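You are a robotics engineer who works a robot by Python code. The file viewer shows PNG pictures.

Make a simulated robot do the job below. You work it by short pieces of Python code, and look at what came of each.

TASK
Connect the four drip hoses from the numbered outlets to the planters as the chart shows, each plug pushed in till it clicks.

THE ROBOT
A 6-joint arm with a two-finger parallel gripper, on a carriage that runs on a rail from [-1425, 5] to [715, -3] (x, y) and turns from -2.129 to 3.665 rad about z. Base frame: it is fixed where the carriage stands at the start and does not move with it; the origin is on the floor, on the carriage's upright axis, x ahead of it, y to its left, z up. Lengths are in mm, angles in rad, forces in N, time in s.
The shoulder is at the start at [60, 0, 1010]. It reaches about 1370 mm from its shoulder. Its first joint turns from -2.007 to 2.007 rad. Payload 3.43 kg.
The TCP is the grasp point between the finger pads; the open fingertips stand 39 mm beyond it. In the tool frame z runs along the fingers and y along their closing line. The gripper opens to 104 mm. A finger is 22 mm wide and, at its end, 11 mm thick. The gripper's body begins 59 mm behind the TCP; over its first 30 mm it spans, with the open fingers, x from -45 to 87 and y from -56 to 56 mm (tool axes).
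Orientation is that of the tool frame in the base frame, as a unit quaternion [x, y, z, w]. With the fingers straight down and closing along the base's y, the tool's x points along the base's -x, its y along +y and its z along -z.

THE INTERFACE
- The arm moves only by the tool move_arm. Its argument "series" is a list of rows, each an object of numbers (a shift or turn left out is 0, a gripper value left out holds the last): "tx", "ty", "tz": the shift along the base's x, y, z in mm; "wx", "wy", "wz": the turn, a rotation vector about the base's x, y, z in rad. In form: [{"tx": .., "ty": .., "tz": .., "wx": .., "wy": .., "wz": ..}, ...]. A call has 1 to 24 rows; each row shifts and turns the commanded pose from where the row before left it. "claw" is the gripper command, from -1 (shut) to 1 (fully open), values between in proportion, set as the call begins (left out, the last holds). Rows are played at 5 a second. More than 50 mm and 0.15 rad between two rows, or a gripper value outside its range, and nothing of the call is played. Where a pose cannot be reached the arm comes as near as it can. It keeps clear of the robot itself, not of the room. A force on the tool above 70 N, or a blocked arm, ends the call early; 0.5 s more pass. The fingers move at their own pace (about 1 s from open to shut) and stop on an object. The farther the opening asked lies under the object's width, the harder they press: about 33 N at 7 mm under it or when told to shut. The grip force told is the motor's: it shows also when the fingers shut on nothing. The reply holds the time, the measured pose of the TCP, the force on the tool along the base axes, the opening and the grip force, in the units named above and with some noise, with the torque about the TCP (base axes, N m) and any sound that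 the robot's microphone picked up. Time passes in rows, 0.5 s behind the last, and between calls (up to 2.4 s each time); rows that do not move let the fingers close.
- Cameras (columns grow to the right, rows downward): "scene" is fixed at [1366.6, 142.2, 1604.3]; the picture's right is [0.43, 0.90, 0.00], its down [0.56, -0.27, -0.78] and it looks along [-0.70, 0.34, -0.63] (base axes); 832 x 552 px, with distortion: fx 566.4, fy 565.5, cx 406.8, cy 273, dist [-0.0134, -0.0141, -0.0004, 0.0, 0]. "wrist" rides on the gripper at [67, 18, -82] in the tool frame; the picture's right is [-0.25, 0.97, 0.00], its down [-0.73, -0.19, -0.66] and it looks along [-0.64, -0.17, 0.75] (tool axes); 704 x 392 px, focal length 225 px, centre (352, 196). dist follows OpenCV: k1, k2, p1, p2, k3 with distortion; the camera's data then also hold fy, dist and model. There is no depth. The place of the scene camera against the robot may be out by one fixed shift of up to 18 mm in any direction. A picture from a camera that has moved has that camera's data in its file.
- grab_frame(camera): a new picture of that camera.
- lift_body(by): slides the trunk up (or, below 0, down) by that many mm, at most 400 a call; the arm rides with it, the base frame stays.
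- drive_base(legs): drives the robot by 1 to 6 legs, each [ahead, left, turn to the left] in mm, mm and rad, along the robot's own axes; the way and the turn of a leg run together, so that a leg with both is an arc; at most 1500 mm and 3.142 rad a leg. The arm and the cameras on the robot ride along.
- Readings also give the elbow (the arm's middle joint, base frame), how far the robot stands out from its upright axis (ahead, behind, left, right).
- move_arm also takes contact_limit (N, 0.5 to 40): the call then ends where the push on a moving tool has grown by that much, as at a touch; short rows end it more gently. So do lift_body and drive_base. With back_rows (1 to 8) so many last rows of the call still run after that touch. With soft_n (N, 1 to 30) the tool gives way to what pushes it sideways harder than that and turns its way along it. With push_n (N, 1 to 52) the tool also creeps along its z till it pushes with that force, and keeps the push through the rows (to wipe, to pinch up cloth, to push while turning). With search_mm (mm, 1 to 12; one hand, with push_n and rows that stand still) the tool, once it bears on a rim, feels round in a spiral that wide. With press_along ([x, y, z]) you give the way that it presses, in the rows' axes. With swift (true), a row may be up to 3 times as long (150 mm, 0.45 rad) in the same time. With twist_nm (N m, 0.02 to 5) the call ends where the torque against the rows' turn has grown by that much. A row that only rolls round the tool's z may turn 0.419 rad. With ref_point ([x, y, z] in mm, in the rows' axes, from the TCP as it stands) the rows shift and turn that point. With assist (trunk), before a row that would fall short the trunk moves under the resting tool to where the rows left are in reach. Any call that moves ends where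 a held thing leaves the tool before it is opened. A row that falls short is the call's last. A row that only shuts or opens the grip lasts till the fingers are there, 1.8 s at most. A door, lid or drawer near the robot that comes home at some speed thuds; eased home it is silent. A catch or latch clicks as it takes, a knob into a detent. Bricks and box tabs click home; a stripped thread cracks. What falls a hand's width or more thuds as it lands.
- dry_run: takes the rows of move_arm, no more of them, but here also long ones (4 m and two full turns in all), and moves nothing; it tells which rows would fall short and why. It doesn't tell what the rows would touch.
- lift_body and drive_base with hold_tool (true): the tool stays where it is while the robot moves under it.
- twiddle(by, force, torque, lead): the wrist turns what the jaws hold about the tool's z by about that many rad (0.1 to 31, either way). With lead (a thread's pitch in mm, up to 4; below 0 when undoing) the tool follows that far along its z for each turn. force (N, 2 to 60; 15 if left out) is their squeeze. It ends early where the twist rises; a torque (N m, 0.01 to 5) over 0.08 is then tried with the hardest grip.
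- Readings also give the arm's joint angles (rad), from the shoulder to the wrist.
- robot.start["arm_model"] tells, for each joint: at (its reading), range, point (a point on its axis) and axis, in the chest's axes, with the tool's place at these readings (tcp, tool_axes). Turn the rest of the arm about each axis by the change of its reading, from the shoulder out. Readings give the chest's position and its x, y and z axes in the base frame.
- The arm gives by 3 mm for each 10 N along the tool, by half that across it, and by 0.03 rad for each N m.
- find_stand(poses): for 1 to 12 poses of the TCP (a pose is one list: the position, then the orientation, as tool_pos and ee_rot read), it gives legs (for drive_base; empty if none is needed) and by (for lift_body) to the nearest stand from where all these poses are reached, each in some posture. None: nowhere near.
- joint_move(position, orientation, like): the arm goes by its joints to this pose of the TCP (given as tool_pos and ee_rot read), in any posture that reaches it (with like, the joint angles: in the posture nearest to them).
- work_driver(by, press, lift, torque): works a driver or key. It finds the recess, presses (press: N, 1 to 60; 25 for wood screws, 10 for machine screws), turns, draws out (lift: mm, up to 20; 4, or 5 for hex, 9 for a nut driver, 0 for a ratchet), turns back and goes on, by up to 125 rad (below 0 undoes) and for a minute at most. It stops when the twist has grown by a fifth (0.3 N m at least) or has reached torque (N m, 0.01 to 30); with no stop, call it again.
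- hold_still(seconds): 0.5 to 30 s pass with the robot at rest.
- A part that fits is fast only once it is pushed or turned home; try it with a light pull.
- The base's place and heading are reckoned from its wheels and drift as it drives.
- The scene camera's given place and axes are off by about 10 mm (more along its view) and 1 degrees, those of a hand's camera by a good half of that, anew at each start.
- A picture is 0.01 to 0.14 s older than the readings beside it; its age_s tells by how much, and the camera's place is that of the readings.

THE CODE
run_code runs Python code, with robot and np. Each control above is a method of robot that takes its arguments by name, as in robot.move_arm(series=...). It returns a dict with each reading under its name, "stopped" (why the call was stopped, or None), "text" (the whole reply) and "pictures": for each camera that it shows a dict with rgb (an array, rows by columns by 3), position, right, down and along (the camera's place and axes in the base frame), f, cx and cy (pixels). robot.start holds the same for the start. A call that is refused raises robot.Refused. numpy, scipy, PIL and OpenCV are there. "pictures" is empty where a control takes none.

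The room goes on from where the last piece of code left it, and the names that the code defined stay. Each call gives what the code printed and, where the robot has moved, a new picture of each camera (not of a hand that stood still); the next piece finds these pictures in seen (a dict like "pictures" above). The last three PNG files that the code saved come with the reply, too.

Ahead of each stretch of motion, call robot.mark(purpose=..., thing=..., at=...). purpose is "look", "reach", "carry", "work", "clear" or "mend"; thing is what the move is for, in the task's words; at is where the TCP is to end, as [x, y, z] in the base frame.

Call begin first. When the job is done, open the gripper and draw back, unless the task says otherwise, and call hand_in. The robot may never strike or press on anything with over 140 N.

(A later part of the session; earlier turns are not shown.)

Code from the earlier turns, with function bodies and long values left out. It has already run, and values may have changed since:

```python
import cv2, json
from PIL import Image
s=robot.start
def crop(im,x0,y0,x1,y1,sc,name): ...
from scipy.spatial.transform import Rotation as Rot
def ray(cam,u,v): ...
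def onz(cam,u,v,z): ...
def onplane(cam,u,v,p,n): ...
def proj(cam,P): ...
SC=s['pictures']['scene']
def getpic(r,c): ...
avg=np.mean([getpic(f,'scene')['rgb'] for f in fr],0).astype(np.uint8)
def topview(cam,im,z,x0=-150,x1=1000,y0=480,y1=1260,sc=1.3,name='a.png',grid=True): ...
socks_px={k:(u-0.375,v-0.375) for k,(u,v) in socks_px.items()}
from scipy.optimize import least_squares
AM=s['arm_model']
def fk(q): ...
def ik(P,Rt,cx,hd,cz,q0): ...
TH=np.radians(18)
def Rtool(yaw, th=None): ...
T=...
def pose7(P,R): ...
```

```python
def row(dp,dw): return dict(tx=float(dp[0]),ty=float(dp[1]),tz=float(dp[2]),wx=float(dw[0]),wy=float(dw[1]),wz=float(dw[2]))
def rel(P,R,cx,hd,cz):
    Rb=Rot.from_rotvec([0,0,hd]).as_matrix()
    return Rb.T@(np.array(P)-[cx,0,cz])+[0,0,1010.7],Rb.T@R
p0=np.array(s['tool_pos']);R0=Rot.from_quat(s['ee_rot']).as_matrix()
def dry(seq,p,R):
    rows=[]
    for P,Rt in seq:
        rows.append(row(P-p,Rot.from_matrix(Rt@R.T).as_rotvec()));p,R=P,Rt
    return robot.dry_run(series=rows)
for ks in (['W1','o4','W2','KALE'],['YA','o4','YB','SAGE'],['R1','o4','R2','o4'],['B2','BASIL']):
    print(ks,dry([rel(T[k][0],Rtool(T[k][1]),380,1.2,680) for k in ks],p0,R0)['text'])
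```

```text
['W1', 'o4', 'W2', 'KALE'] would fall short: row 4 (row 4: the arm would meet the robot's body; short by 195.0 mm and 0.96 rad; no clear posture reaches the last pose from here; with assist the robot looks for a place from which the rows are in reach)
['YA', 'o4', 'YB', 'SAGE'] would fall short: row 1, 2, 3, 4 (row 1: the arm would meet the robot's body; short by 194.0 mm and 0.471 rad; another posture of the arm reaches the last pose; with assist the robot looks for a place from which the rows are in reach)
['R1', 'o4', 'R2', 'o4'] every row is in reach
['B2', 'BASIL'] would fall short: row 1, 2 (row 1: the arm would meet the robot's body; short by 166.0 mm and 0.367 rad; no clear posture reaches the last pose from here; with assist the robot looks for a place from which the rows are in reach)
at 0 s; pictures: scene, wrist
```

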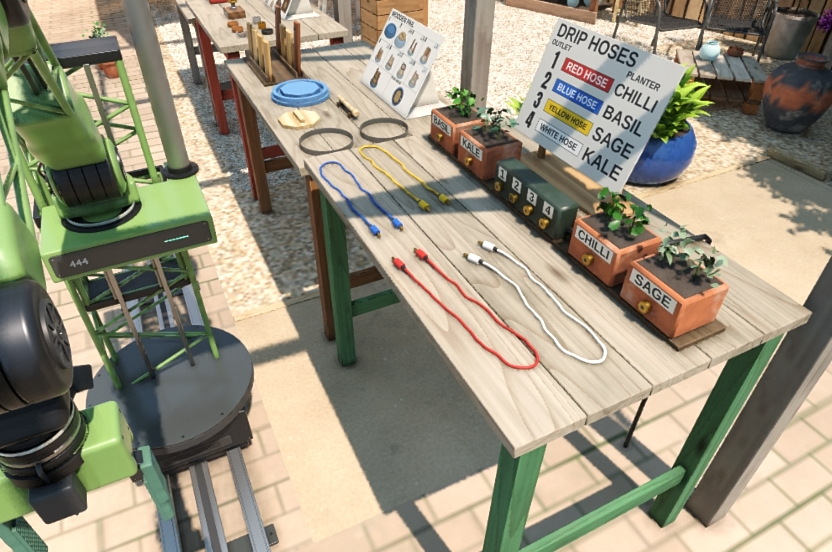

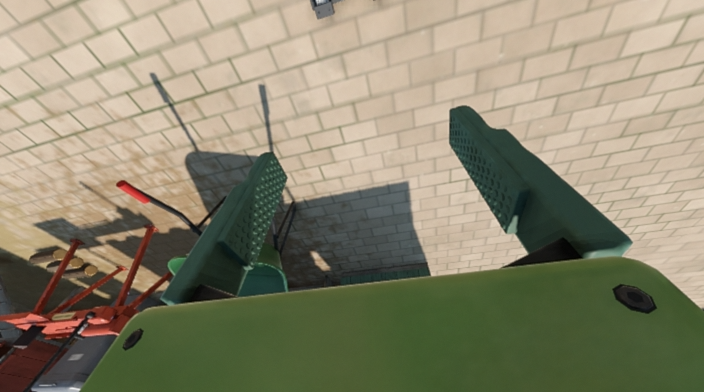

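```python
for cx,hd,cz in [(380,1.57,680),(380,1.8,680),(380,2.0,680),(300,1.57,680),(250,1.57,680),(250,1.8,680)]:
  print(cx,hd,cz)
  for ks in (['W1','o4','W2','KALE'],['YA','o4','YB','SAGE'],['R1','o4','R2','o4'],['B2','BASIL']):
    print('  ',ks,dry([rel(T[k][0],Rtool(T[k][1]),cx,hd,cz) for k in ks],p0,R0)['text'][:130])
```

```text
380 1.57 680
   ['W1', 'o4', 'W2', 'KALE'] every row is in reach
   ['YA', 'o4', 'YB', 'SAGE'] would fall short: row 4 (row 4: the arm would meet the robot's body; short by 157.0 mm and 0.401 rad; no clear posture reaches the
   ['R1', 'o4', 'R2', 'o4'] every row is in reach
   ['B2', 'BASIL'] would fall short: row 2 (row 2: the arm would meet the robot's body; short by 286.0 mm and 0.977 rad; no clear posture reaches the
380 1.8 680
   ['W1', 'o4', 'W2', 'KALE'] would fall short: row 1, 2, 3, 4 (row 1: the arm would meet the robot's body; short by 92.0 mm and 0.384 rad; another posture of t
   ['YA', 'o4', 'YB', 'SAGE'] would fall short: row 2, 3, 4 (row 2: the arm would meet the robot's body; short by 37.0 mm and 0.192 rad; no clear posture reache
   ['R1', 'o4', 'R2', 'o4'] would fall short: row 1, 2, 3, 4 (row 1: the arm would meet the robot's body; short by 97.0 mm and 0.279 rad; no clear posture rea
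   ['B2', 'BASIL'] every row is in reach
380 2.0 680
   ['W1', 'o4', 'W2', 'KALE'] would fall short: row 1, 2, 3, 4 (row 1: the arm would meet the robot's body; short by 236.0 mm and 0.646 rad; another posture of 
   ['YA', 'o4', 'YB', 'SAGE'] would fall short: row 2, 3, 4 (row 2: the arm would meet the robot's body; short by 166.0 mm and 0.942 rad; no clear posture reach
   ['R1', 'o4', 'R2', 'o4'] would fall short: row 1, 2, 3, 4 (row 1: the arm would meet the robot's body; short by 221.0 mm and 0.454 rad; no clear posture re
   ['B2', 'BASIL'] every row is in reach
300 1.57 680
   ['W1', 'o4', 'W2', 'KALE'] would fall short: row 3, 4 (row 3: the arm would meet the robot's body; short by 92.0 mm and 1.012 rad; another posture of the arm
   ['YA', 'o4', 'YB', 'SAGE'] would fall short: row 4 (row 4: the arm would meet the robot's body; short by 238.0 mm and 0.628 rad; no clear posture reaches the
   ['R1', 'o4', 'R2', 'o4'] would fall short: row 1, 2, 3, 4 (row 1: the arm would meet the robot's body; short by 15.0 mm and 0.052 rad; another posture of t
   ['B2', 'BASIL'] every row is in reach
250 1.57 680
   ['W1', 'o4', 'W2', 'KALE'] would fall short: row 1, 2, 3, 4 (row 1: the arm would meet the robot's body; short by 28.0 mm and 0.157 rad; another posture of t
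   ['YA', 'o4', 'YB', 'SAGE'] would fall short: row 4 (row 4: the arm would meet the robot's body; short by 286.0 mm and 0.768 rad; no clear posture reaches the
   ['R1', 'o4', 'R2', 'o4'] would fall short: row 1, 2, 3, 4 (row 1: the arm would meet the robot's body; short by 72.0 mm and 0.244 rad; another posture of t
   ['B2', 'BASIL'] every row is in reach
250 1.8 680
   ['W1', 'o4', 'W2', 'KALE'] would fall short: row 1, 2, 3, 4 (row 1: the arm would meet the robot's body; short by 214.0 mm and 0.698 rad; another posture of 
   ['YA', 'o4', 'YB', 'SAGE'] would fall short: row 2, 3, 4 (row 2: the arm would meet the robot's body; short by 142.0 mm and 0.803 rad; no clear posture reach
   ['R1', 'o4', 'R2', 'o4'] would fall short: row 1, 2, 3, 4 (row 1: the arm would meet the robot's body; short by 223.0 mm and 0.524 rad; no clear posture re
   ['B2', 'BASIL'] every row is in reach
at 0 s; pictures: scene, wrist
```

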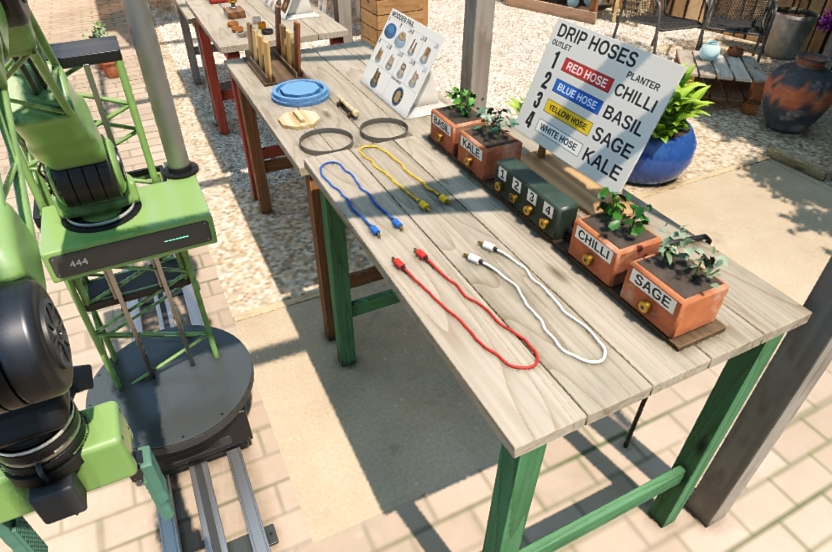

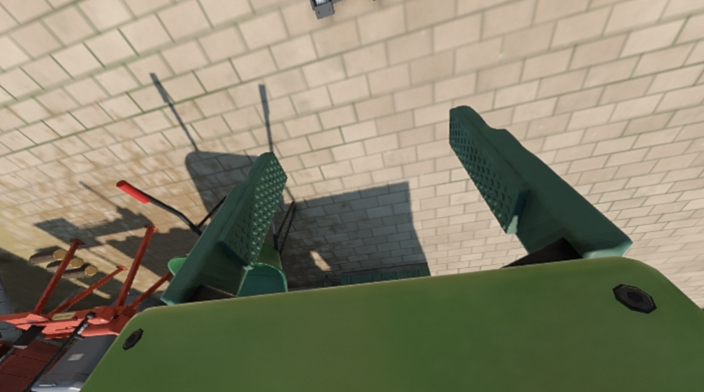

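```python
import re,time
def sweep(r,dz,sg):
    seq=[]
    for a in np.arange(0,1.85,0.08):
        seq.append((np.array([60+r*np.cos(a),sg*r*np.sin(a),1010.7+dz]),Rtool(sg*a)))
    t=dry(seq,p0,R0)['text']
    m=re.search(r'row (\d+)',t)
    return (round((int(m.group(1))-2)*0.08,2), t[t.find('(')+1:t.find('(')+40]) if m else 'all'
t0=time.time()
for dz in (-250,-130,0,100,220,330):
    for r in (550,700,850,1000):
        print(dz,r,sweep(r,dz,1),sweep(r,dz,-1))
print(time.time()-t0)
```

```text
-250 550 (0.32, "row 6: the arm would meet the robot's b") (0.32, "row 6: the arm would meet the robot's b")
-250 700 (0.32, "row 6: the arm would meet the robot's b") (0.32, "row 6: the arm would meet the robot's b")
-250 850 (0.32, "row 6: the arm would meet the robot's b") (0.32, "row 6: the arm would meet the robot's b")
-250 1000 (0.32, "row 6: the arm would meet the robot's b") (0.32, "row 6: the arm would meet the robot's b")
-130 550 (0.32, "row 6: the arm would meet the robot's b") (0.32, "row 6: the arm would meet the robot's b")
-130 700 (0.32, "row 6: the arm would meet the robot's b") (0.32, "row 6: the arm would meet the robot's b")
-130 850 (0.32, "row 6: the arm would meet the robot's b") (0.32, "row 6: the arm would meet the robot's b")
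-130 1000 (0.32, "row 6: the arm would meet the robot's b") (0.32, "row 6: the arm would meet the robot's b")
0 550 (0.32, "row 6: the arm would meet the robot's b") (0.32, "row 6: the arm would meet the robot's b")
0 700 (0.32, "row 6: the arm would meet the robot's b") (0.32, "row 6: the arm would meet the robot's b")
0 850 (0.32, "row 6: the arm would meet the robot's b") (0.32, "row 6: the arm would meet the robot's b")
0 1000 (0.32, "row 6: the arm would meet the robot's b") (0.32, "row 6: the arm would meet the robot's b")
100 550 (0.32, "row 6: the arm would meet the robot's b") (0.32, "row 6: the arm would meet the robot's b")
100 700 (0.32, "row 6: the arm would meet the robot's b") (0.32, "row 6: the arm would meet the robot's b")
100 850 (0.32, "row 6: the arm would meet the robot's b") (0.32, "row 6: the arm would meet the robot's b")
100 1000 (0.32, "row 6: the arm would meet the robot's b") (0.32, "row 6: the arm would meet the robot's b")
220 550 (0.32, "row 6: the arm would meet the robot's b") (0.32, "row 6: the arm would meet the robot's b")
220 700 (0.32, "row 6: the arm would meet the robot's b") (0.32, "row 6: the arm would meet the robot's b")
220 850 (0.32, "row 6: the arm would meet the robot's b") (0.32, "row 6: the arm would meet the robot's b")
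220 1000 (0.32, "row 6: the arm would meet the robot's b") (0.32, "row 6: the arm would meet the robot's b")
330 550 (0.32, "row 6: the arm would meet the robot's b") (0.32, "row 6: the arm would meet the robot's b")
330 700 (0.32, "row 6: the arm would meet the robot's b") (0.32, "row 6: the arm would meet the robot's b")
330 850 (0.32, "row 6: the arm would meet the robot's b") (0.32, "row 6: the arm would meet the robot's b")
330 1000 (0.32, "row 6: the arm would meet the robot's b") (0.32, "row 6: the arm would meet the robot's b")
49.93008065223694
at 0 s; pictures: scene, wrist
```

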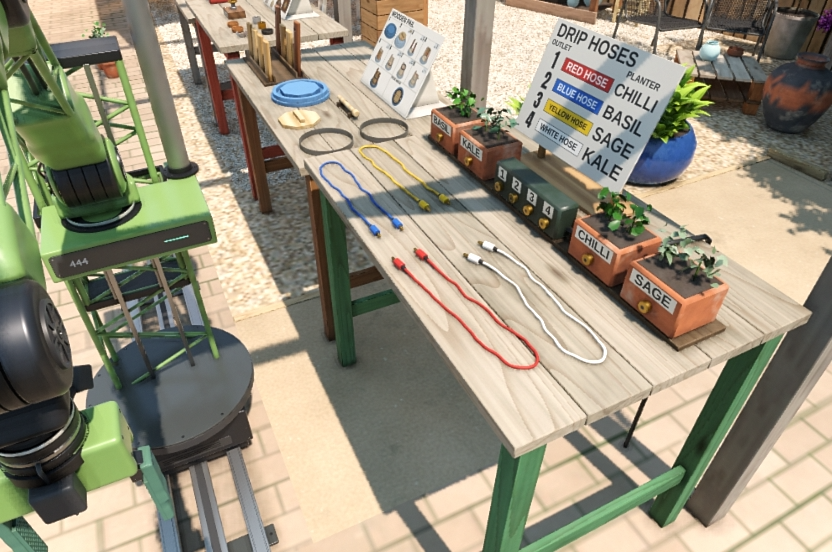

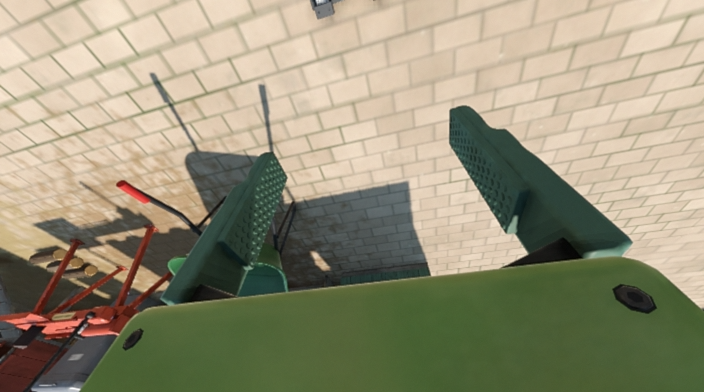

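```python
np.set_printoptions(precision=1)
def brief(r):
    print({k:r.get(k) for k in ('time_s','stopped','tool_pos','ee_rot','contact_force','width','grip_force','joint angles','robot x, y, heading','chest position')})
    extra=[l for l in r['text'].split('\n') if not l.startswith(('time_s','tool_pos','ee_rot','contact_force','width','grip_force','joint angles','elbow','trunk travel','robot x','stands out','chest'))]
    if extra: print('  ',extra)
robot.mark(purpose='reach',thing='white hose plug',at=[505,765,870])
r=robot.drive_base(legs=[[380,0,0]],hold_tool=True);brief(r)
if not r['stopped']:
    r=robot.lift_body(by=-330,hold_tool=True);brief(r)
if not r['stopped']:
    r=robot.drive_base(legs=[[0,0,np.pi/2]]);brief(r)
last=r
```

```text
{'time_s': 8.1, 'stopped': None, 'tool_pos': [982.8, 2.6, 1103.5], 'ee_rot': [0.001, 1.0, 0.0, 0.0], 'contact_force': [0.0, -0.1, -0.4], 'width': 104.5, 'grip_force': 0.0, 'joint angles': [-0.007, 0.284, 0.0, 2.222, 0.0, 0.637, 0.007], 'robot x, y, heading': [374.3, -0.4, -0.002], 'chest position': [374.6, -1.1, 1011.1]}
   ['moment: [0.01, 0.03, 0.02]']
{'time_s': 13.6, 'stopped': None, 'tool_pos': [983.4, 1.4, 1103.2], 'ee_rot': [0.001, 1.0, 0.0, 0.0], 'contact_force': [0.4, 0.0, -0.1], 'width': 104.5, 'grip_force': 0.1, 'joint angles': [-0.007, 0.061, 0.0, 1.716, 0.0, 1.365, 0.007], 'robot x, y, heading': [374.3, -0.3, -0.002], 'chest position': [375.1, -0.5, 679.2]}
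   ['moment: [-0.01, 0.0, 0.0]']
{'time_s': 17.6, 'stopped': None, 'tool_pos': [401.4, 606.8, 1103.6], 'ee_rot': [-0.69, 0.724, -0.001, 0.001], 'contact_force': [0.6, 0.6, -0.1], 'width': 104.5, 'grip_force': 0.1, 'joint angles': [-0.007, 0.061, 0.0, 1.717, -0.002, 1.363, 0.007], 'robot x, y, heading': [374.6, 0.3, 1.523], 'chest position': [375.2, -1.0, 679.2]}
   ['moment: [0.03, 0.0, -0.04]']
at 18 s; pictures: scene, wrist
```

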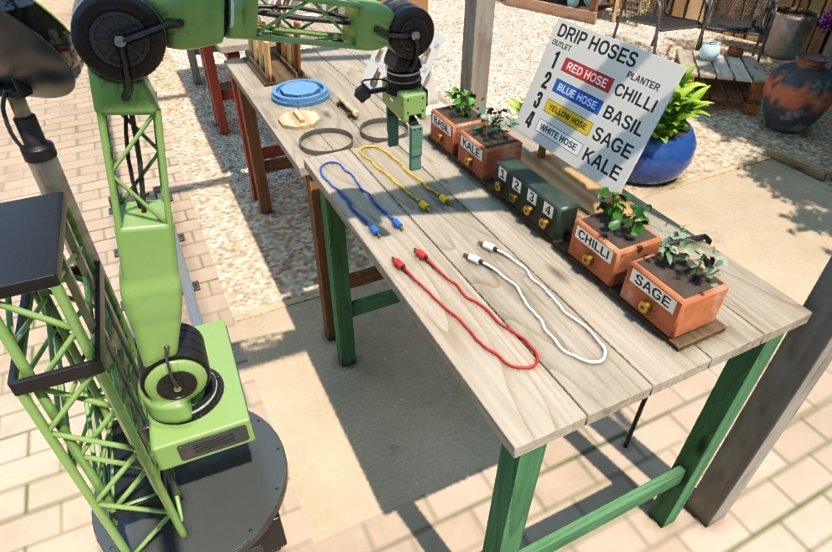

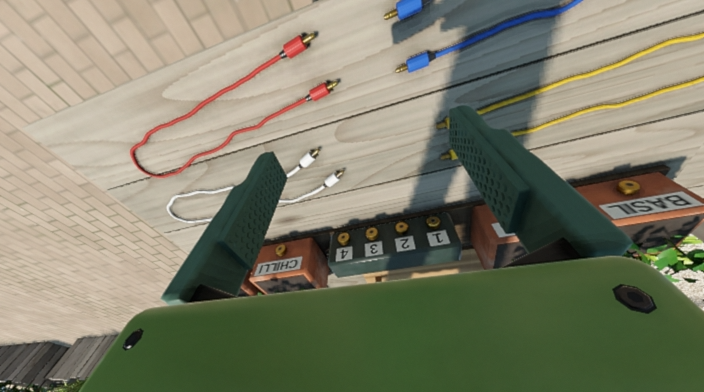

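```python
views=[]
def snap(tag,n=4,cam='wrist'):
    fr=[robot.grab_frame(camera=cam)['pictures'][cam] for i in range(n)]
    v=dict(fr[-1]); v['rgb']=np.mean([f['rgb'] for f in fr],0).round().astype(np.uint8)
    for k in ('position','right','down','along'): v[k]=np.mean([f[k] for f in fr],0)
    v['tag']=tag; v['tool_pos']=np.array(last['tool_pos']); v['R']=Rot.from_quat(last['ee_rot']).as_matrix()
    if cam=='wrist': views.append(v)
    return v
def zoom(v,x0,y0,x1,y1,sc,name,marks=None,step=10):
    im=v['rgb'] if isinstance(v,dict) else v
    x0=max(0,int(x0));y0=max(0,int(y0));x1=min(im.shape[1],int(x1));y1=min(im.shape[0],int(y1))
    o=np.array(Image.fromarray(im[y0:y1,x0:x1]).resize(((x1-x0)*sc,(y1-y0)*sc),Image.BICUBIC))
    for x in range((x0//step+1)*step,x1,step):
        X=int((x-x0+.5)*sc);cv2.line(o,(X,0),(X,8),(255,0,255),1)
        if x%(2*step)==0: cv2.putText(o,str(x),(X-12,20),0,.4,(255,0,255),1)
    for y in range((y0//step+1)*step,y1,step):
        Y=int((y-y0+.5)*sc);cv2.line(o,(0,Y),(8,Y),(255,0,255),1)
        if y%(2*step)==0: cv2.putText(o,str(y),(10,Y+4),0,.4,(255,0,255),1)
    for m in (marks or []):
        cv2.drawMarker(o,(int(round((m[0]-x0+.5)*sc)),int(round((m[1]-y0+.5)*sc))),(0,255,255),0,9)
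    Image.fromarray(o).save(name)
    return o
v0=snap('overview',6)
print({k:v for k,v in v0.items() if k!='rgb'})
zoom(v0,260,130,470,270,7,'a.png')
zoom(v0,260,0,470,130,7,'b.png')
sc1=snap('s',6,'scene')
zoom(sc1,360,70,450,180,10,'c.png',marks=[proj(sc1,v0['tool_pos']+v0['R']@np.array(p)) for p in ([0,0,0],[0,52,39],[0,-52,39])])
```

```text
{'position': array([ 380.1,  541.1, 1185.8]), 'right': array([-1. ,  0.3, -0. ]), 'down': array([0.2, 0.7, 0.7]), 'along': array([ 0.2,  0.6, -0.8]), 'f': 224.9, 'cx': 352.0, 'cy': 196.0, 'age_s': 0.028, 'tag': 'overview', 'tool_pos': array([ 401.4,  606.8, 1103.6]), 'R': array([[-0., -1.,  0.],
       [-1.,  0., -0.],
       [-0., -0., -1.]])}
at 18 s; pictures: a.png, b.png, c.png
```

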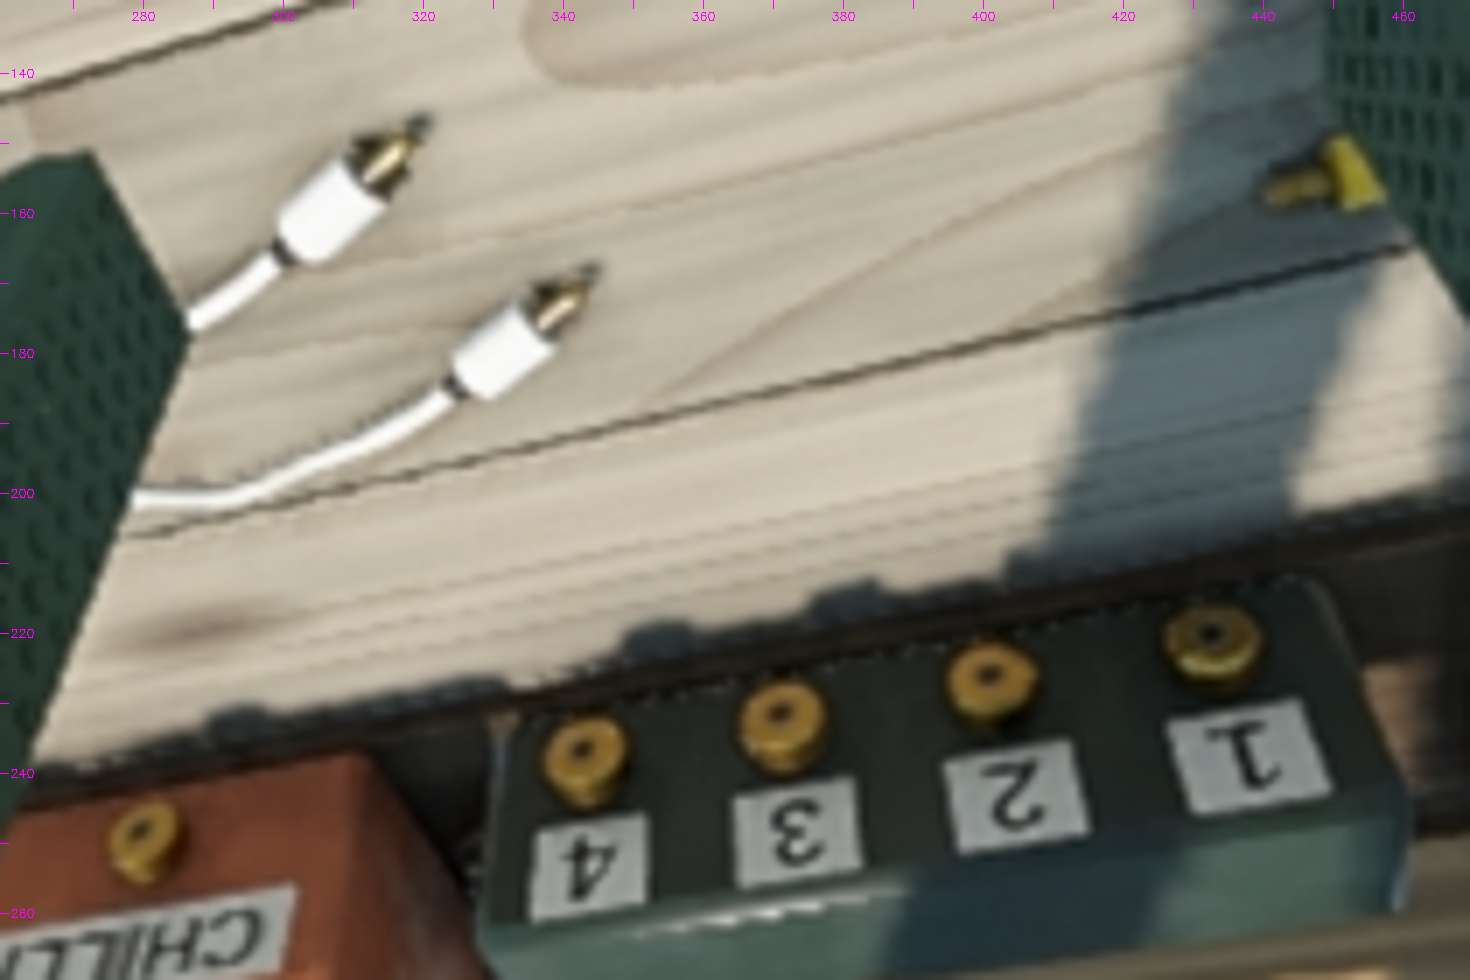

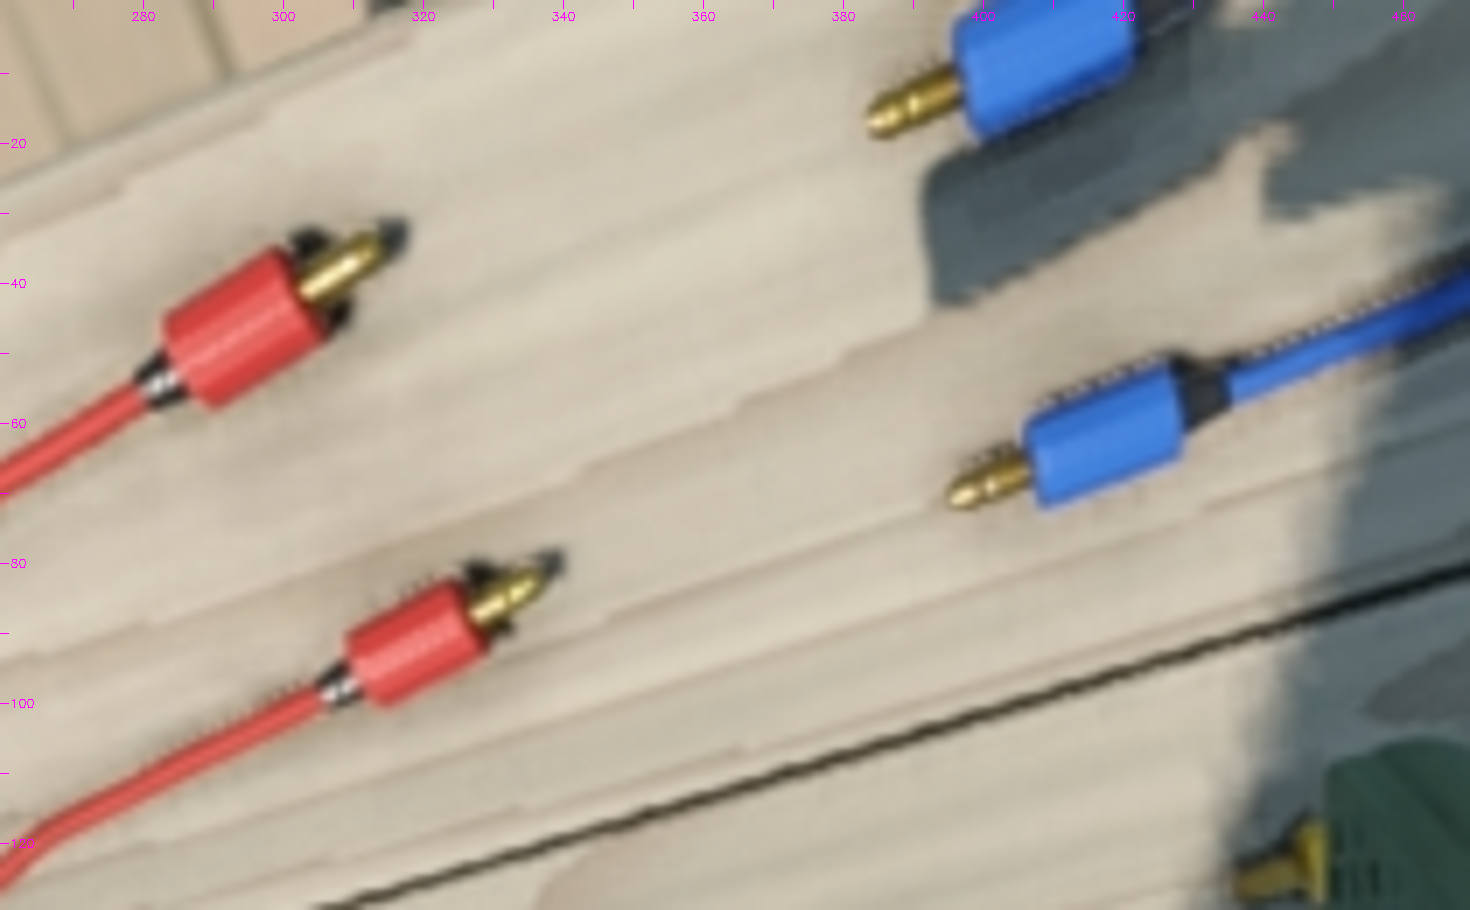

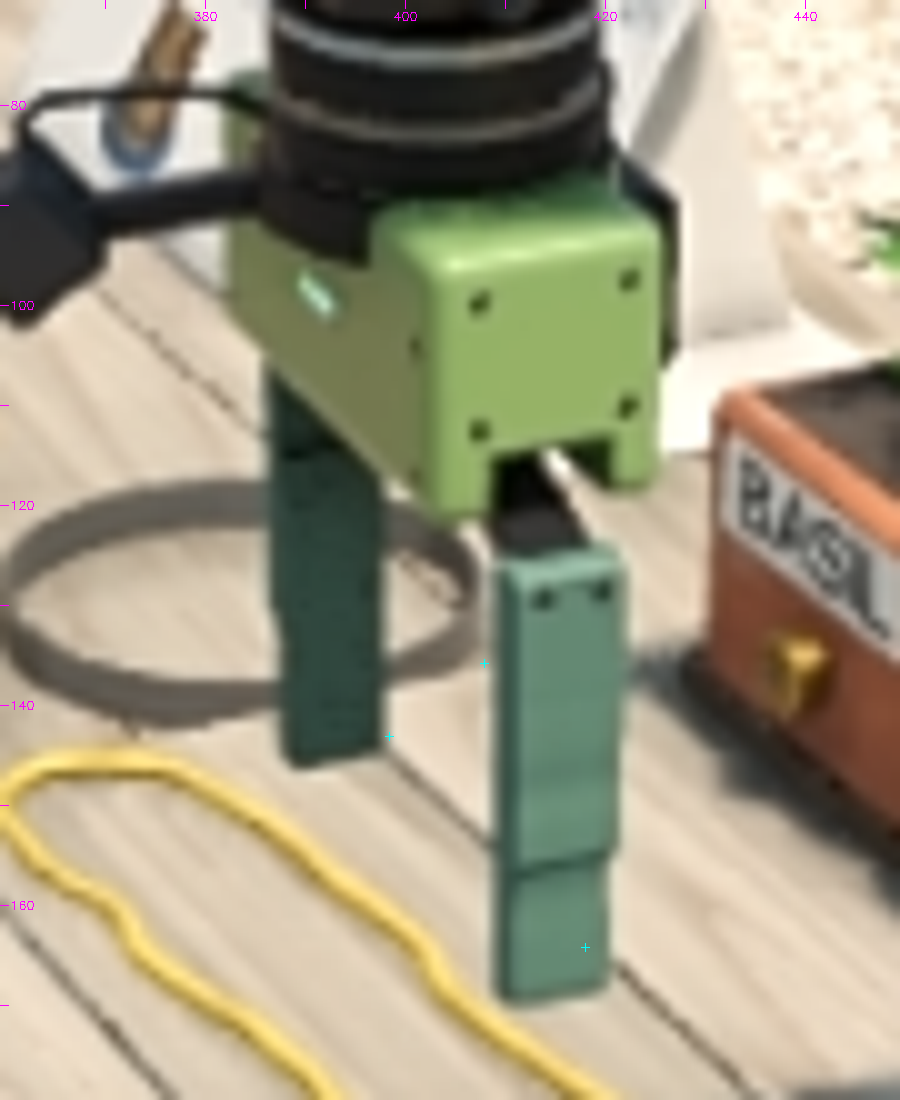

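```python
def tri(obs):
    A=np.zeros((3,3));b=np.zeros(3);rs=[]
    for c,(u,v) in obs:
        o,d=ray(c,u,v);M=np.eye(3)-np.outer(d,d);A+=M;b+=M@o;rs.append((o,M))
    P=np.linalg.solve(A,b)
    return P,[round(float(np.linalg.norm(M@(P-o))),1) for o,M in rs]
def zp(x0,y0,sc): return lambda X,Y:(x0+X/sc-.5,y0+Y/sc-.5)
a=zp(260,130,7);b=zp(260,0,7);sa=zp(480,150,10);sb=zp(380,225,10);sc_=zp(570,230,10)
F={}
F['o1']=[(v0,a(1212,634)),(SC,sa(172,368))]
F['o2']=[(v0,a(990,676)),(SC,sa(312,484))]
F['o3']=[(v0,a(780,713)),(SC,sa(459,604))]
F['o4']=[(v0,a(583,750)),(SC,sa(618,737))]
F['CHILLI']=[(v0,a(140,831)),(SC,sc_(152,298))]
F['W1']=[(v0,a(503,353)),(SC,sb(1087,212))]
F['W2']=[(v0,a(331,211)),(SC,sb(942,336))]
F['R1']=[(v0,b(417,643)),(SC,sb(412,295))]
F['R2']=[(v0,b(245,328)),(SC,sb(186,388))]
for k,o in F.items(): print(k,*tri(o))
for z in (835,845,855):
    print(z,'W1',onz(v0,*a(503,353),z),'tip',onz(v0,*a(585,288),z),'tail',onz(v0,*a(445,395),z))
z=845
print('R2 body',onz(v0,*b(160,322),z),onz(v0,*b(278,245),z),onz(v0,*b(215,412),z),onz(v0,*b(330,335),z),onz(v0,*b(382,238),z))
```

```text
o1 [327.8 895.8 880.7] [4.7, 4.7]
o2 [390.  896.6 879.7] [4.3, 4.3]
o3 [452.  896.3 879.3] [3.3, 3.3]
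o4 [514.2 897.3 877.9] [2.9, 2.9]
CHILLI [666.8 897.8 876. ] [1.4, 1.4]
W1 [494.9 771.2 841.1] [4.5, 4.5]
W2 [520.8 717.2 840. ] [4.2, 4.2]
R1 [455.1 618.1 838. ] [4.3, 4.3]
R2 [464.  557.8 836.9] [4.3, 4.3]
835 W1 [498.2 780.9 835. ] tip [469.3 767.1 835. ] tail [519.3 789.9 835. ]
845 W1 [494.8 774.1 845. ] tip [466.8 760.6 845. ] tail [515.3 782.8 845. ]
855 W1 [491.5 767.2 855. ] tip [464.2 754.2 855. ] tail [511.3 775.7 855. ]
R2 body [477.8 556.  845. ] [452.2 552.1 845. ] [474.9 571.7 845. ] [449.2 567.  845. ] [434.3 556.7 845. ]
at 18 s; pictures: none, as the robot has not moved
```

```python
from scipy.interpolate import CubicSpline, PchipInterpolator
TH=np.radians(12)
def cur(): return np.array(last['tool_pos'],float),Rot.from_quat(last['ee_rot']).as_matrix()
def claw_for(w): return float(np.clip(2*w/104-1,-1,1))
def yawth(R):
    d=-R[:,0]; return np.arctan2(d[1],d[0]), np.arcsin(np.clip(d[2],-1,1))
def plan(way,vmax=40,wmax=0.13,nmin=2,start=None):
    """way: list of (P,R). smooth path through them, eased, as rows"""
    p,R=start if start else cur()
    Ps=[p]+[np.array(w[0],float) for w in way];Rs=[R]+[w[1] for w in way]
    rv=[np.zeros(3)]
    for i in range(1,len(Rs)): rv.append(Rot.from_matrix(Rs[i]@Rs[i-1].T).as_rotvec())
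    L=np.cumsum([0]+[max(np.linalg.norm(Ps[i]-Ps[i-1])/vmax,np.linalg.norm(rv[i])/wmax,1e-3) for i in range(1,len(Ps))])
    sp=PchipInterpolator(L,np.array(Ps)) if len(Ps)>2 else (lambda t:Ps[0]+(Ps[1]-Ps[0])*t/L[-1])
    def Rat(t):
        i=min(max(np.searchsorted(L,t),1),len(L)-1);f=(t-L[i-1])/(L[i]-L[i-1])
        return Rot.from_rotvec(rv[i]*f).as_matrix()@Rs[i-1]
    n=max(nmin,int(np.ceil(L[-1]))+1)
    while True:
        w=np.ones(n)
        if n>=4: w[0]=w[-1]=.5
        ts=np.r_[0,np.cumsum(w)]/w.sum()*L[-1]
        PP=[sp(t) for t in ts];RR=[Rat(t) for t in ts]
        d=[(PP[i+1]-PP[i],Rot.from_matrix(RR[i+1]@RR[i].T).as_rotvec()) for i in range(n)]
        if max(np.linalg.norm(x[0]) for x in d)<49.5 and max(np.linalg.norm(x[1]) for x in d)<0.149: break
        n+=1
    return [row(*x) for x in d]
def go(way,claw=None,check=True,vmax=40,wmax=0.13,nmin=2,extra=(),**kw):
    global last
    rows=plan(way,vmax,wmax,nmin)+list(extra)
    assert len(rows)<=24,len(rows)
    if check:
        t=robot.dry_run(series=rows)['text']
        if 'every row' not in t: print('NOT RUN',t);return None
    if claw is not None: kw['claw']=claw
    last=robot.move_arm(series=rows,**kw);brief(last)
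    p,R=cur();print('   rows',len(rows),'err',p-way[-1][0],np.round(Rot.from_matrix(R@way[-1][1].T).as_rotvec()*1000,0),'mrad')
    return last
yawW1=np.radians(204.6);Rg=Rtool(yawW1)
Pg=np.array([497,773,839.])-Rg[:,2]*34
robot.mark(purpose='reach',thing='white hose plug',at=[float(x) for x in Pg])
go([(Pg-Rg[:,2]*75,Rg)],claw=claw_for(46))
v1=snap('preW1')
zoom(v1,200,60,520,280,4,'a.png')
```

```text
{'time_s': 21.4, 'stopped': None, 'tool_pos': [518.2, 781.5, 944.9], 'ee_rot': [0.972, 0.209, -0.102, 0.024], 'contact_force': [0.8, -0.5, -0.6], 'width': 46.0, 'grip_force': 0.1, 'joint angles': [0.188, 0.419, 0.0, 1.555, 0.168, 1.306, -2.288], 'robot x, y, heading': [374.6, 0.4, 1.521], 'chest position': [375.2, -1.0, 679.2]}
   ['moment: [-0.01, -0.04, -0.03]', "joints allow a turn about the tool's z of: [5.236, -0.698]"]
   rows 17 err [ 0.6 -0.9 -0.7] [-4. -1. -5.] mrad
at 21 s; pictures: scene, wrist, a.png
```

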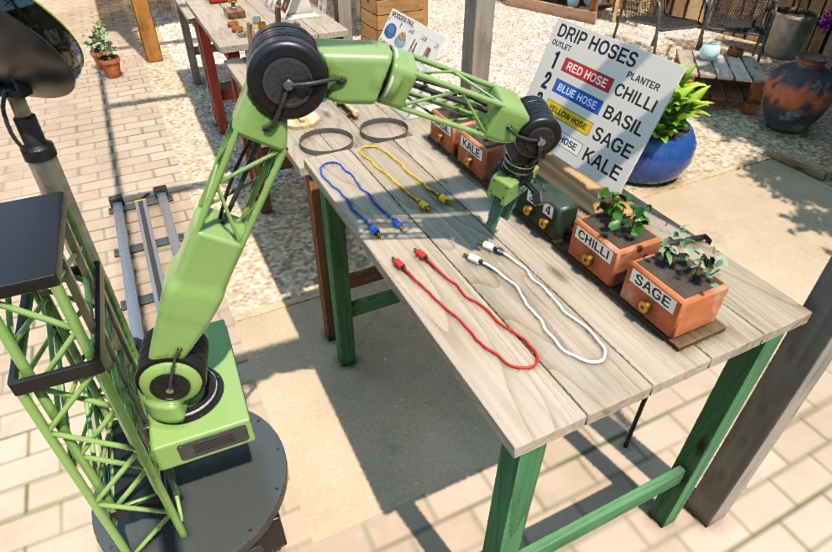

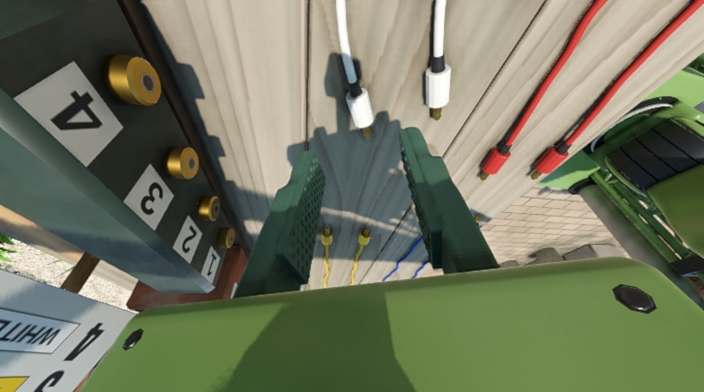

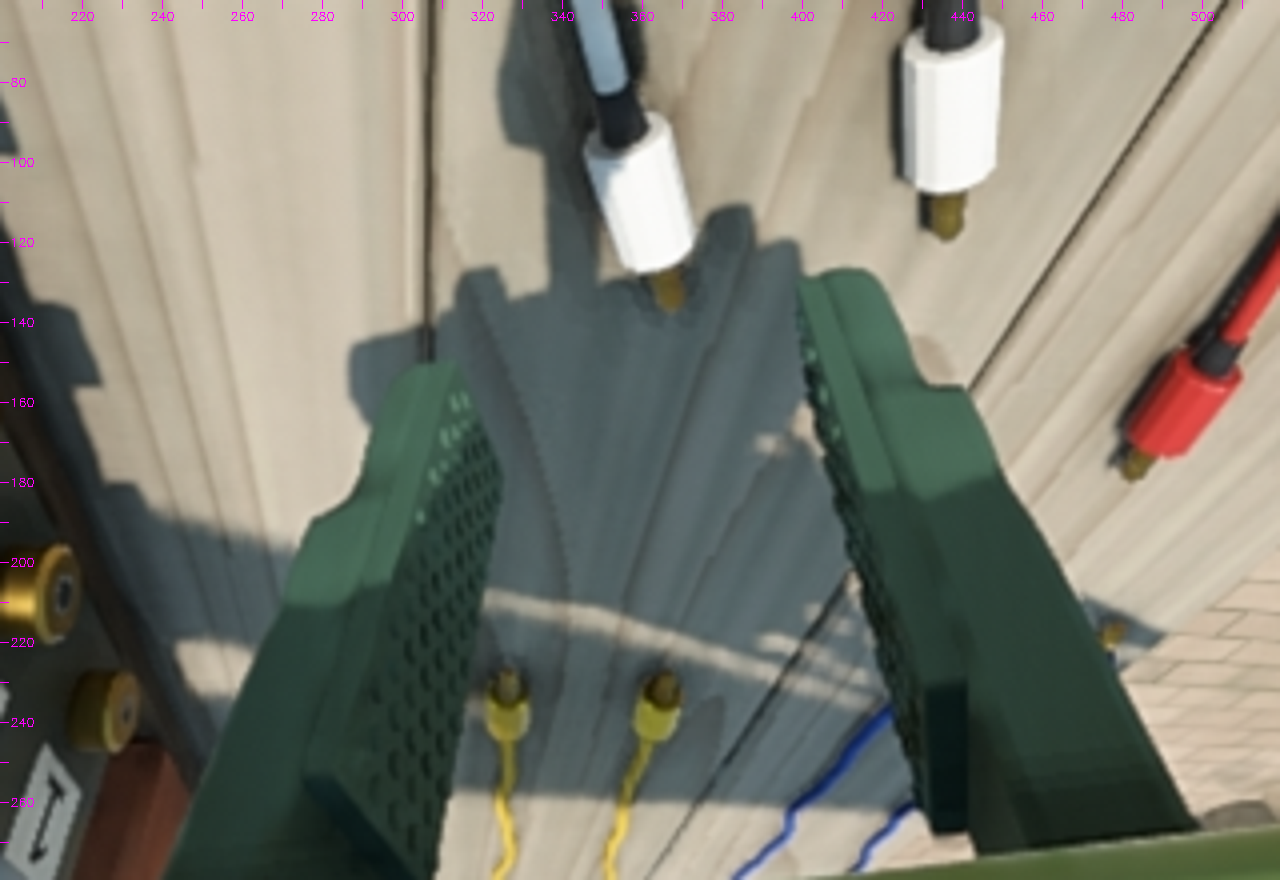

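```python
zoom(v1,90,40,250,260,6,'a.png')
zoom(v1,290,50,570,200,5,'b.png')
print([proj(v1,v1['tool_pos']+v1['R']@np.array(p)) for p in ([11,23,39],[-11,23,39],[11,-23,39],[-11,-23,39])])
vs=s['pictures']['wrist']
print([proj(vs,p0+R0@np.array(p)) for p in ([11,52.2,39],[-11,52.2,39],[11,-52.2,39],[-11,-52.2,39])])
zoom(v0,230,90,520,200,5,'c.png')
```

```text
[array([387.6, 122.9]), array([393. , 156.1]), array([310.4, 141.9]), array([322.8, 171.6])]
[array([440.7, 109.6]), array([440.8, 145.4]), array([264.8, 152.9]), array([281.1, 180.6])]
at 21 s; pictures: a.png, b.png, c.png
```

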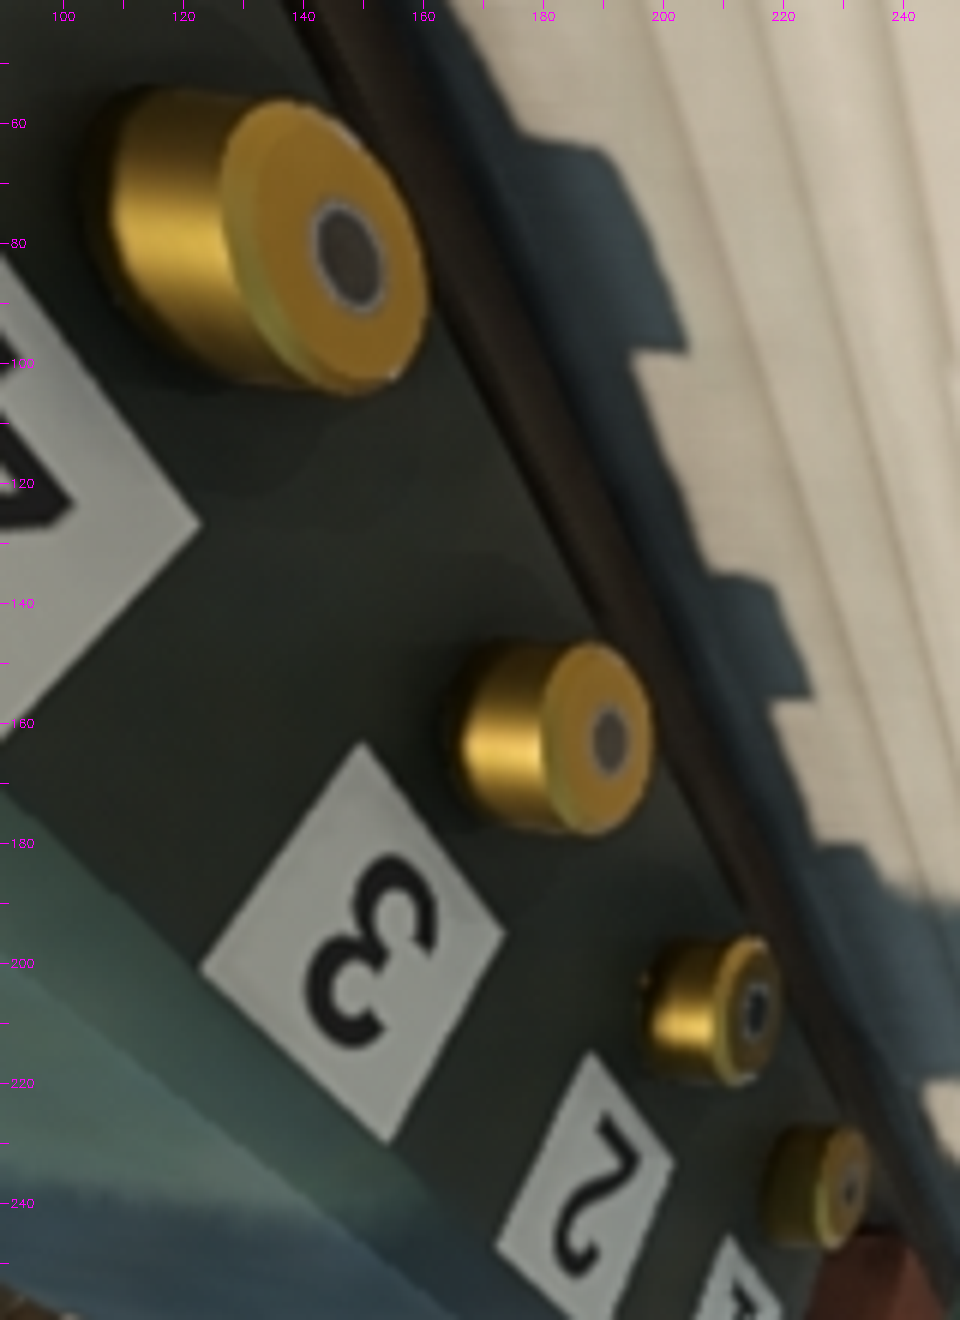

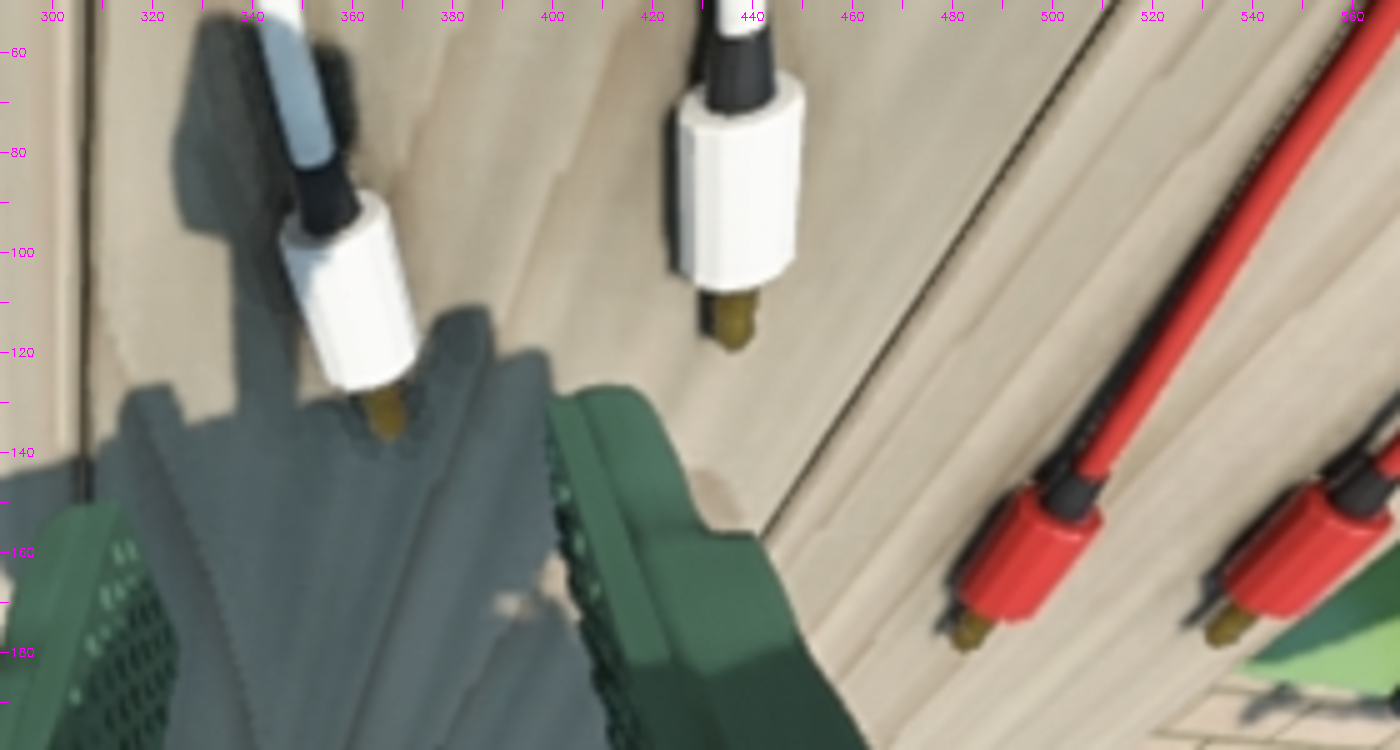

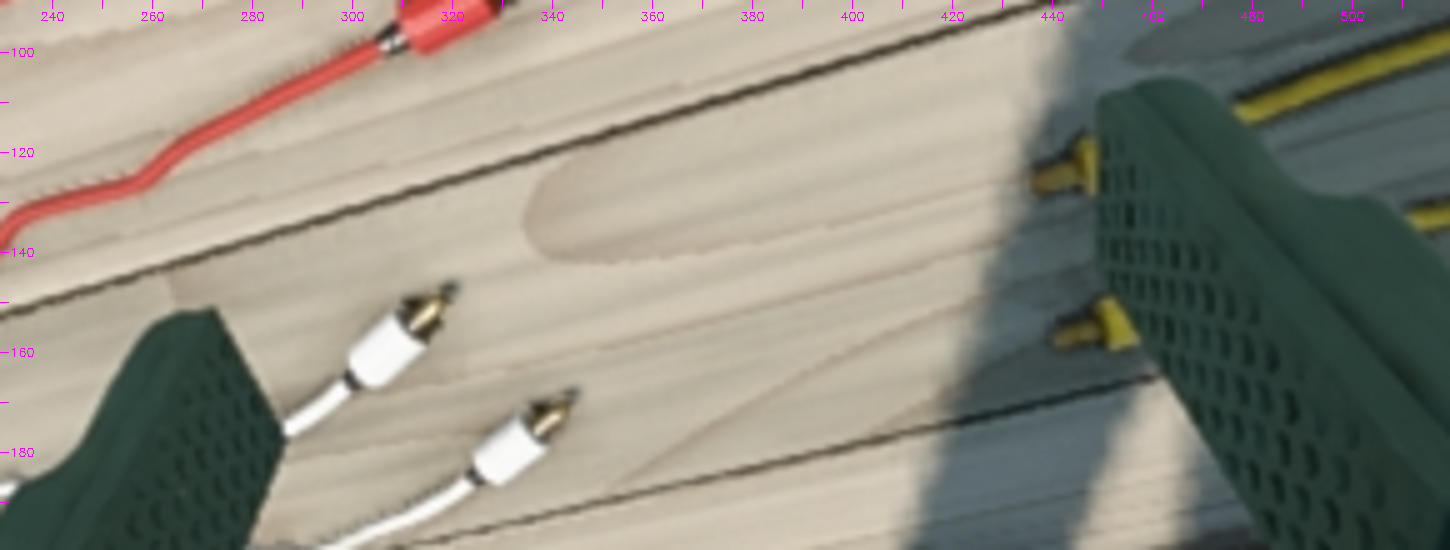

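```python
a1=zp(90,40,6);b1=zp(290,50,5);c0=zp(230,90,5)
OBS=[]  # (name, view, uv, sigma)
def ob(n,v,uv,sg=0.5): OBS.append((n,v,np.array(uv,float),sg))
for k in ('o1','o2','o3','o4','CHILLI'):
    for c,uv in F[k]: ob(k,c,uv,0.5)
for k in ('W1','W2','R1','R2'):
    for c,uv in F[k]: ob(k,c,uv,0.8)
ob('o4',v1,a1(348,258));ob('o3',v1,a1(609,742));ob('o2',v1,a1(757,1013));ob('o1',v1,a1(851,1189))
ob('W1',v1,b1(350,290),1.2);ob('W2',v1,b1(739,181),1.2);ob('R1',v1,b1(1028,553),1.2);ob('R2',v1,b1(1308,552),1.2)
ob('l3a',v1,a1(362,741));ob('l3b',v1,a1(506,933));ob('l3c',v1,a1(388,1145));ob('l3d',v1,a1(199,969))
ob('l3a',v0,a(731,795),.7);ob('l3b',v0,a(853,777),.7);ob('l3c',v0,a(863,868),.7);ob('l3d',v0,a(740,889),.7)
ob('l2a',v1,a1(591,1050));ob('l2b',v1,a1(676,1164));ob('l2d',v1,a1(494,1246))
ob('l2a',v0,a(942,762),.7);ob('l2b',v0,a(1072,740),.7);ob('l2d',v0,a(958,854),.7)
ob('l4b',v1,a1(203,524));ob('l4b',v0,a(647,813),.7)
ob('YAt',v0,c0(1056,338),1);ob('YBt',v0,c0(1033,181),1)
zz=zp(200,60,4);ob('YAt',v1,zz(508,680),1);ob('YBt',v1,zz(665,682),1)
def adj(v,x):
    """apply correction x=(dt,dr): wrist in tool frame, scene in base frame"""
    c=dict(v);M=np.stack([v['right'],v['down'],v['along']],1)
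    if 'dist' in v: Rr=Rot.from_rotvec(x[3:6]).as_matrix();c['position']=v['position']+x[:3]
    else:
        Rt=v['R'];Rr=Rot.from_rotvec(Rt@x[3:6]).as_matrix();c['position']=v['position']+Rt@x[:3]
    M=Rr@M;c['right'],c['down'],c['along']=M.T
    return c
def BA(extra=None,verbose=True):
    global XW,XS,PT
    names=sorted({o[0] for o in OBS})
    names=[n for n in names if sum(o[0]==n for o in OBS)>=2]
    ob_=[o for o in OBS if o[0] in names]
    P0=[tri([(o[1],o[2]) for o in ob_ if o[0]==n])[0] for n in names]
    vl=[];
    for o in ob_:
        if 'dist' not in o[1] and not any(o[1] is w for w in vl): vl.append(o[1])
    def unpack(x): return x[:6],x[6:12],x[12:12+6*len(vl)].reshape(-1,6),dict(zip(names,x[12+6*len(vl):].reshape(-1,3)))
    sc6=np.array([1,1,1,1e-3,1e-3,1e-3])
    def f(x):
        xw,xs,xv,P=unpack(x);res=[]
        cams={id(w):adj(w,(xw+xv[i])*sc6) for i,w in enumerate(vl)}
        for n,v,uv,sg in ob_:
            c=adj(v,xs*sc6) if 'dist' in v else cams[id(v)]
            res+=list((proj(c,P[n])-uv)/sg)
        res+=list(xw/[3.5,3.5,3.5,7,7,7])+list(xs/[12,12,12,15,15,15])+list((xv/[.4,.4,.4,1.5,1.5,1.5]).ravel())
        if extra: res+=list(extra(P,xw*sc6))
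        return np.array(res)
    r=least_squares(f,np.r_[np.zeros(12+6*len(vl)),np.ravel(P0)],loss='soft_l1')
    xw,xs,xv,PT=unpack(r.x);XW=xw*sc6;XS=xs*sc6
    sd=np.sqrt(np.diag(np.linalg.inv(r.jac.T@r.jac)));sw,ss,_,sP=unpack(sd)
    if verbose:
        print('cost',r.cost,'n',len(ob_));print('wrist',xw,'+-',sw);print('scene',xs,'+-',ss)
        for n in names: print(n,PT[n],sP[n])
        rr=f(r.x)
        print('big',[(o[0],o[1].get('tag'),rr[2*i:2*i+2]) for i,o in enumerate(ob_) if np.abs(rr[2*i:2*i+2]).max()>2])
def ex1(P,xw):
    zs=np.array([P[k][2] for k in ('o1','o2','o3','o4','CHILLI')]);zp_=np.array([P[k][2] for k in ('W1','W2','R1','R2','YAt','YBt')])
    return np.r_[(zs-zs.mean())/.3,(zp_-zp_.mean())/.7]
BA(ex1)
def toolcam(v):
    c=adj(v,XW);R=v['R'];o=dict(c);o['position']=R.T@(c['position']-v['tool_pos'])
    for k in ('right','down','along'): o[k]=R.T@c[k]
    return o
tc=toolcam(v1)
print('open',[onplane(tc,u,v,[x,0,0],[1,0,0]) for (u,v),x in (((448.5,109.5),10),((272.5,151),10),((286,178),-10))])
print('46',[onplane(tc,u,v,[x,0,0],[1,0,0]) for (u,v),x in (((399,129.5),10),((313,150),10),((325,177),-10))])
```

```text
cost 5.952480432919149 n 46
wrist [ 0.7 -1.8 -0.4 16.   1.   2.2] +- [2.1 1.8 3.4 4.2 3.6 6.2]
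scene [-3.8  9.1 -5.6 -1.2  4.5 -4.6] +- [8.7 9.7 8.8 6.7 5.6 7. ]
CHILLI [673.8 896.5 882.6] [2.6 2.4 3.9]
R1 [462.8 619.3 846.5] [1.3 1.4 3.9]
R2 [471.6 559.6 846.7] [1.5 1.6 3.9]
W1 [502.3 772.2 846.7] [1.3 1.4 3.9]
W2 [528.1 717.7 846.7] [1.3 1.4 3.9]
YAt [302.6 782.4 846.8] [2.1 1.7 3.9]
YBt [306.1 722.5 846.7] [2.1 1.8 3.9]
l2a [415.4 909.  901.9] [2.  1.9 3.9]
l2b [378.6 910.1 900.8] [2.  1.9 3.9]
l2d [415.  909.8 931.9] [1.9 1.9 3.7]
l3a [477.6 908.4 902.3] [2.  2.1 3.9]
l3b [441.5 909.8 900.8] [2.  1.9 3.9]
l3c [441.4 910.  931.4] [1.9 2.  3.7]
l3d [476.5 909.5 931.8] [2.  2.  3.7]
l4b [504.2 909.3 901.2] [2.  2.2 4. ]
o1 [334.7 898.2 882.6] [1.7 1.8 3.9]
o2 [397.2 898.  882.6] [1.6 1.7 3.9]
o3 [459.3 897.9 882.6] [1.6 1.7 3.9]
o4 [521.4 897.6 882.6] [1.7 1.8 3.9]
big []
open [array([10. , 52.5, 41.2]), array([ 10. , -54. ,  42.3]), array([-10. , -53.6,  39.7])]
46 [array([10. , 24.2, 31.4]), array([ 10. , -24.9,  30.9]), array([-10. , -24.6,  31.2])]
at 21 s; pictures: none, as the robot has not moved
```

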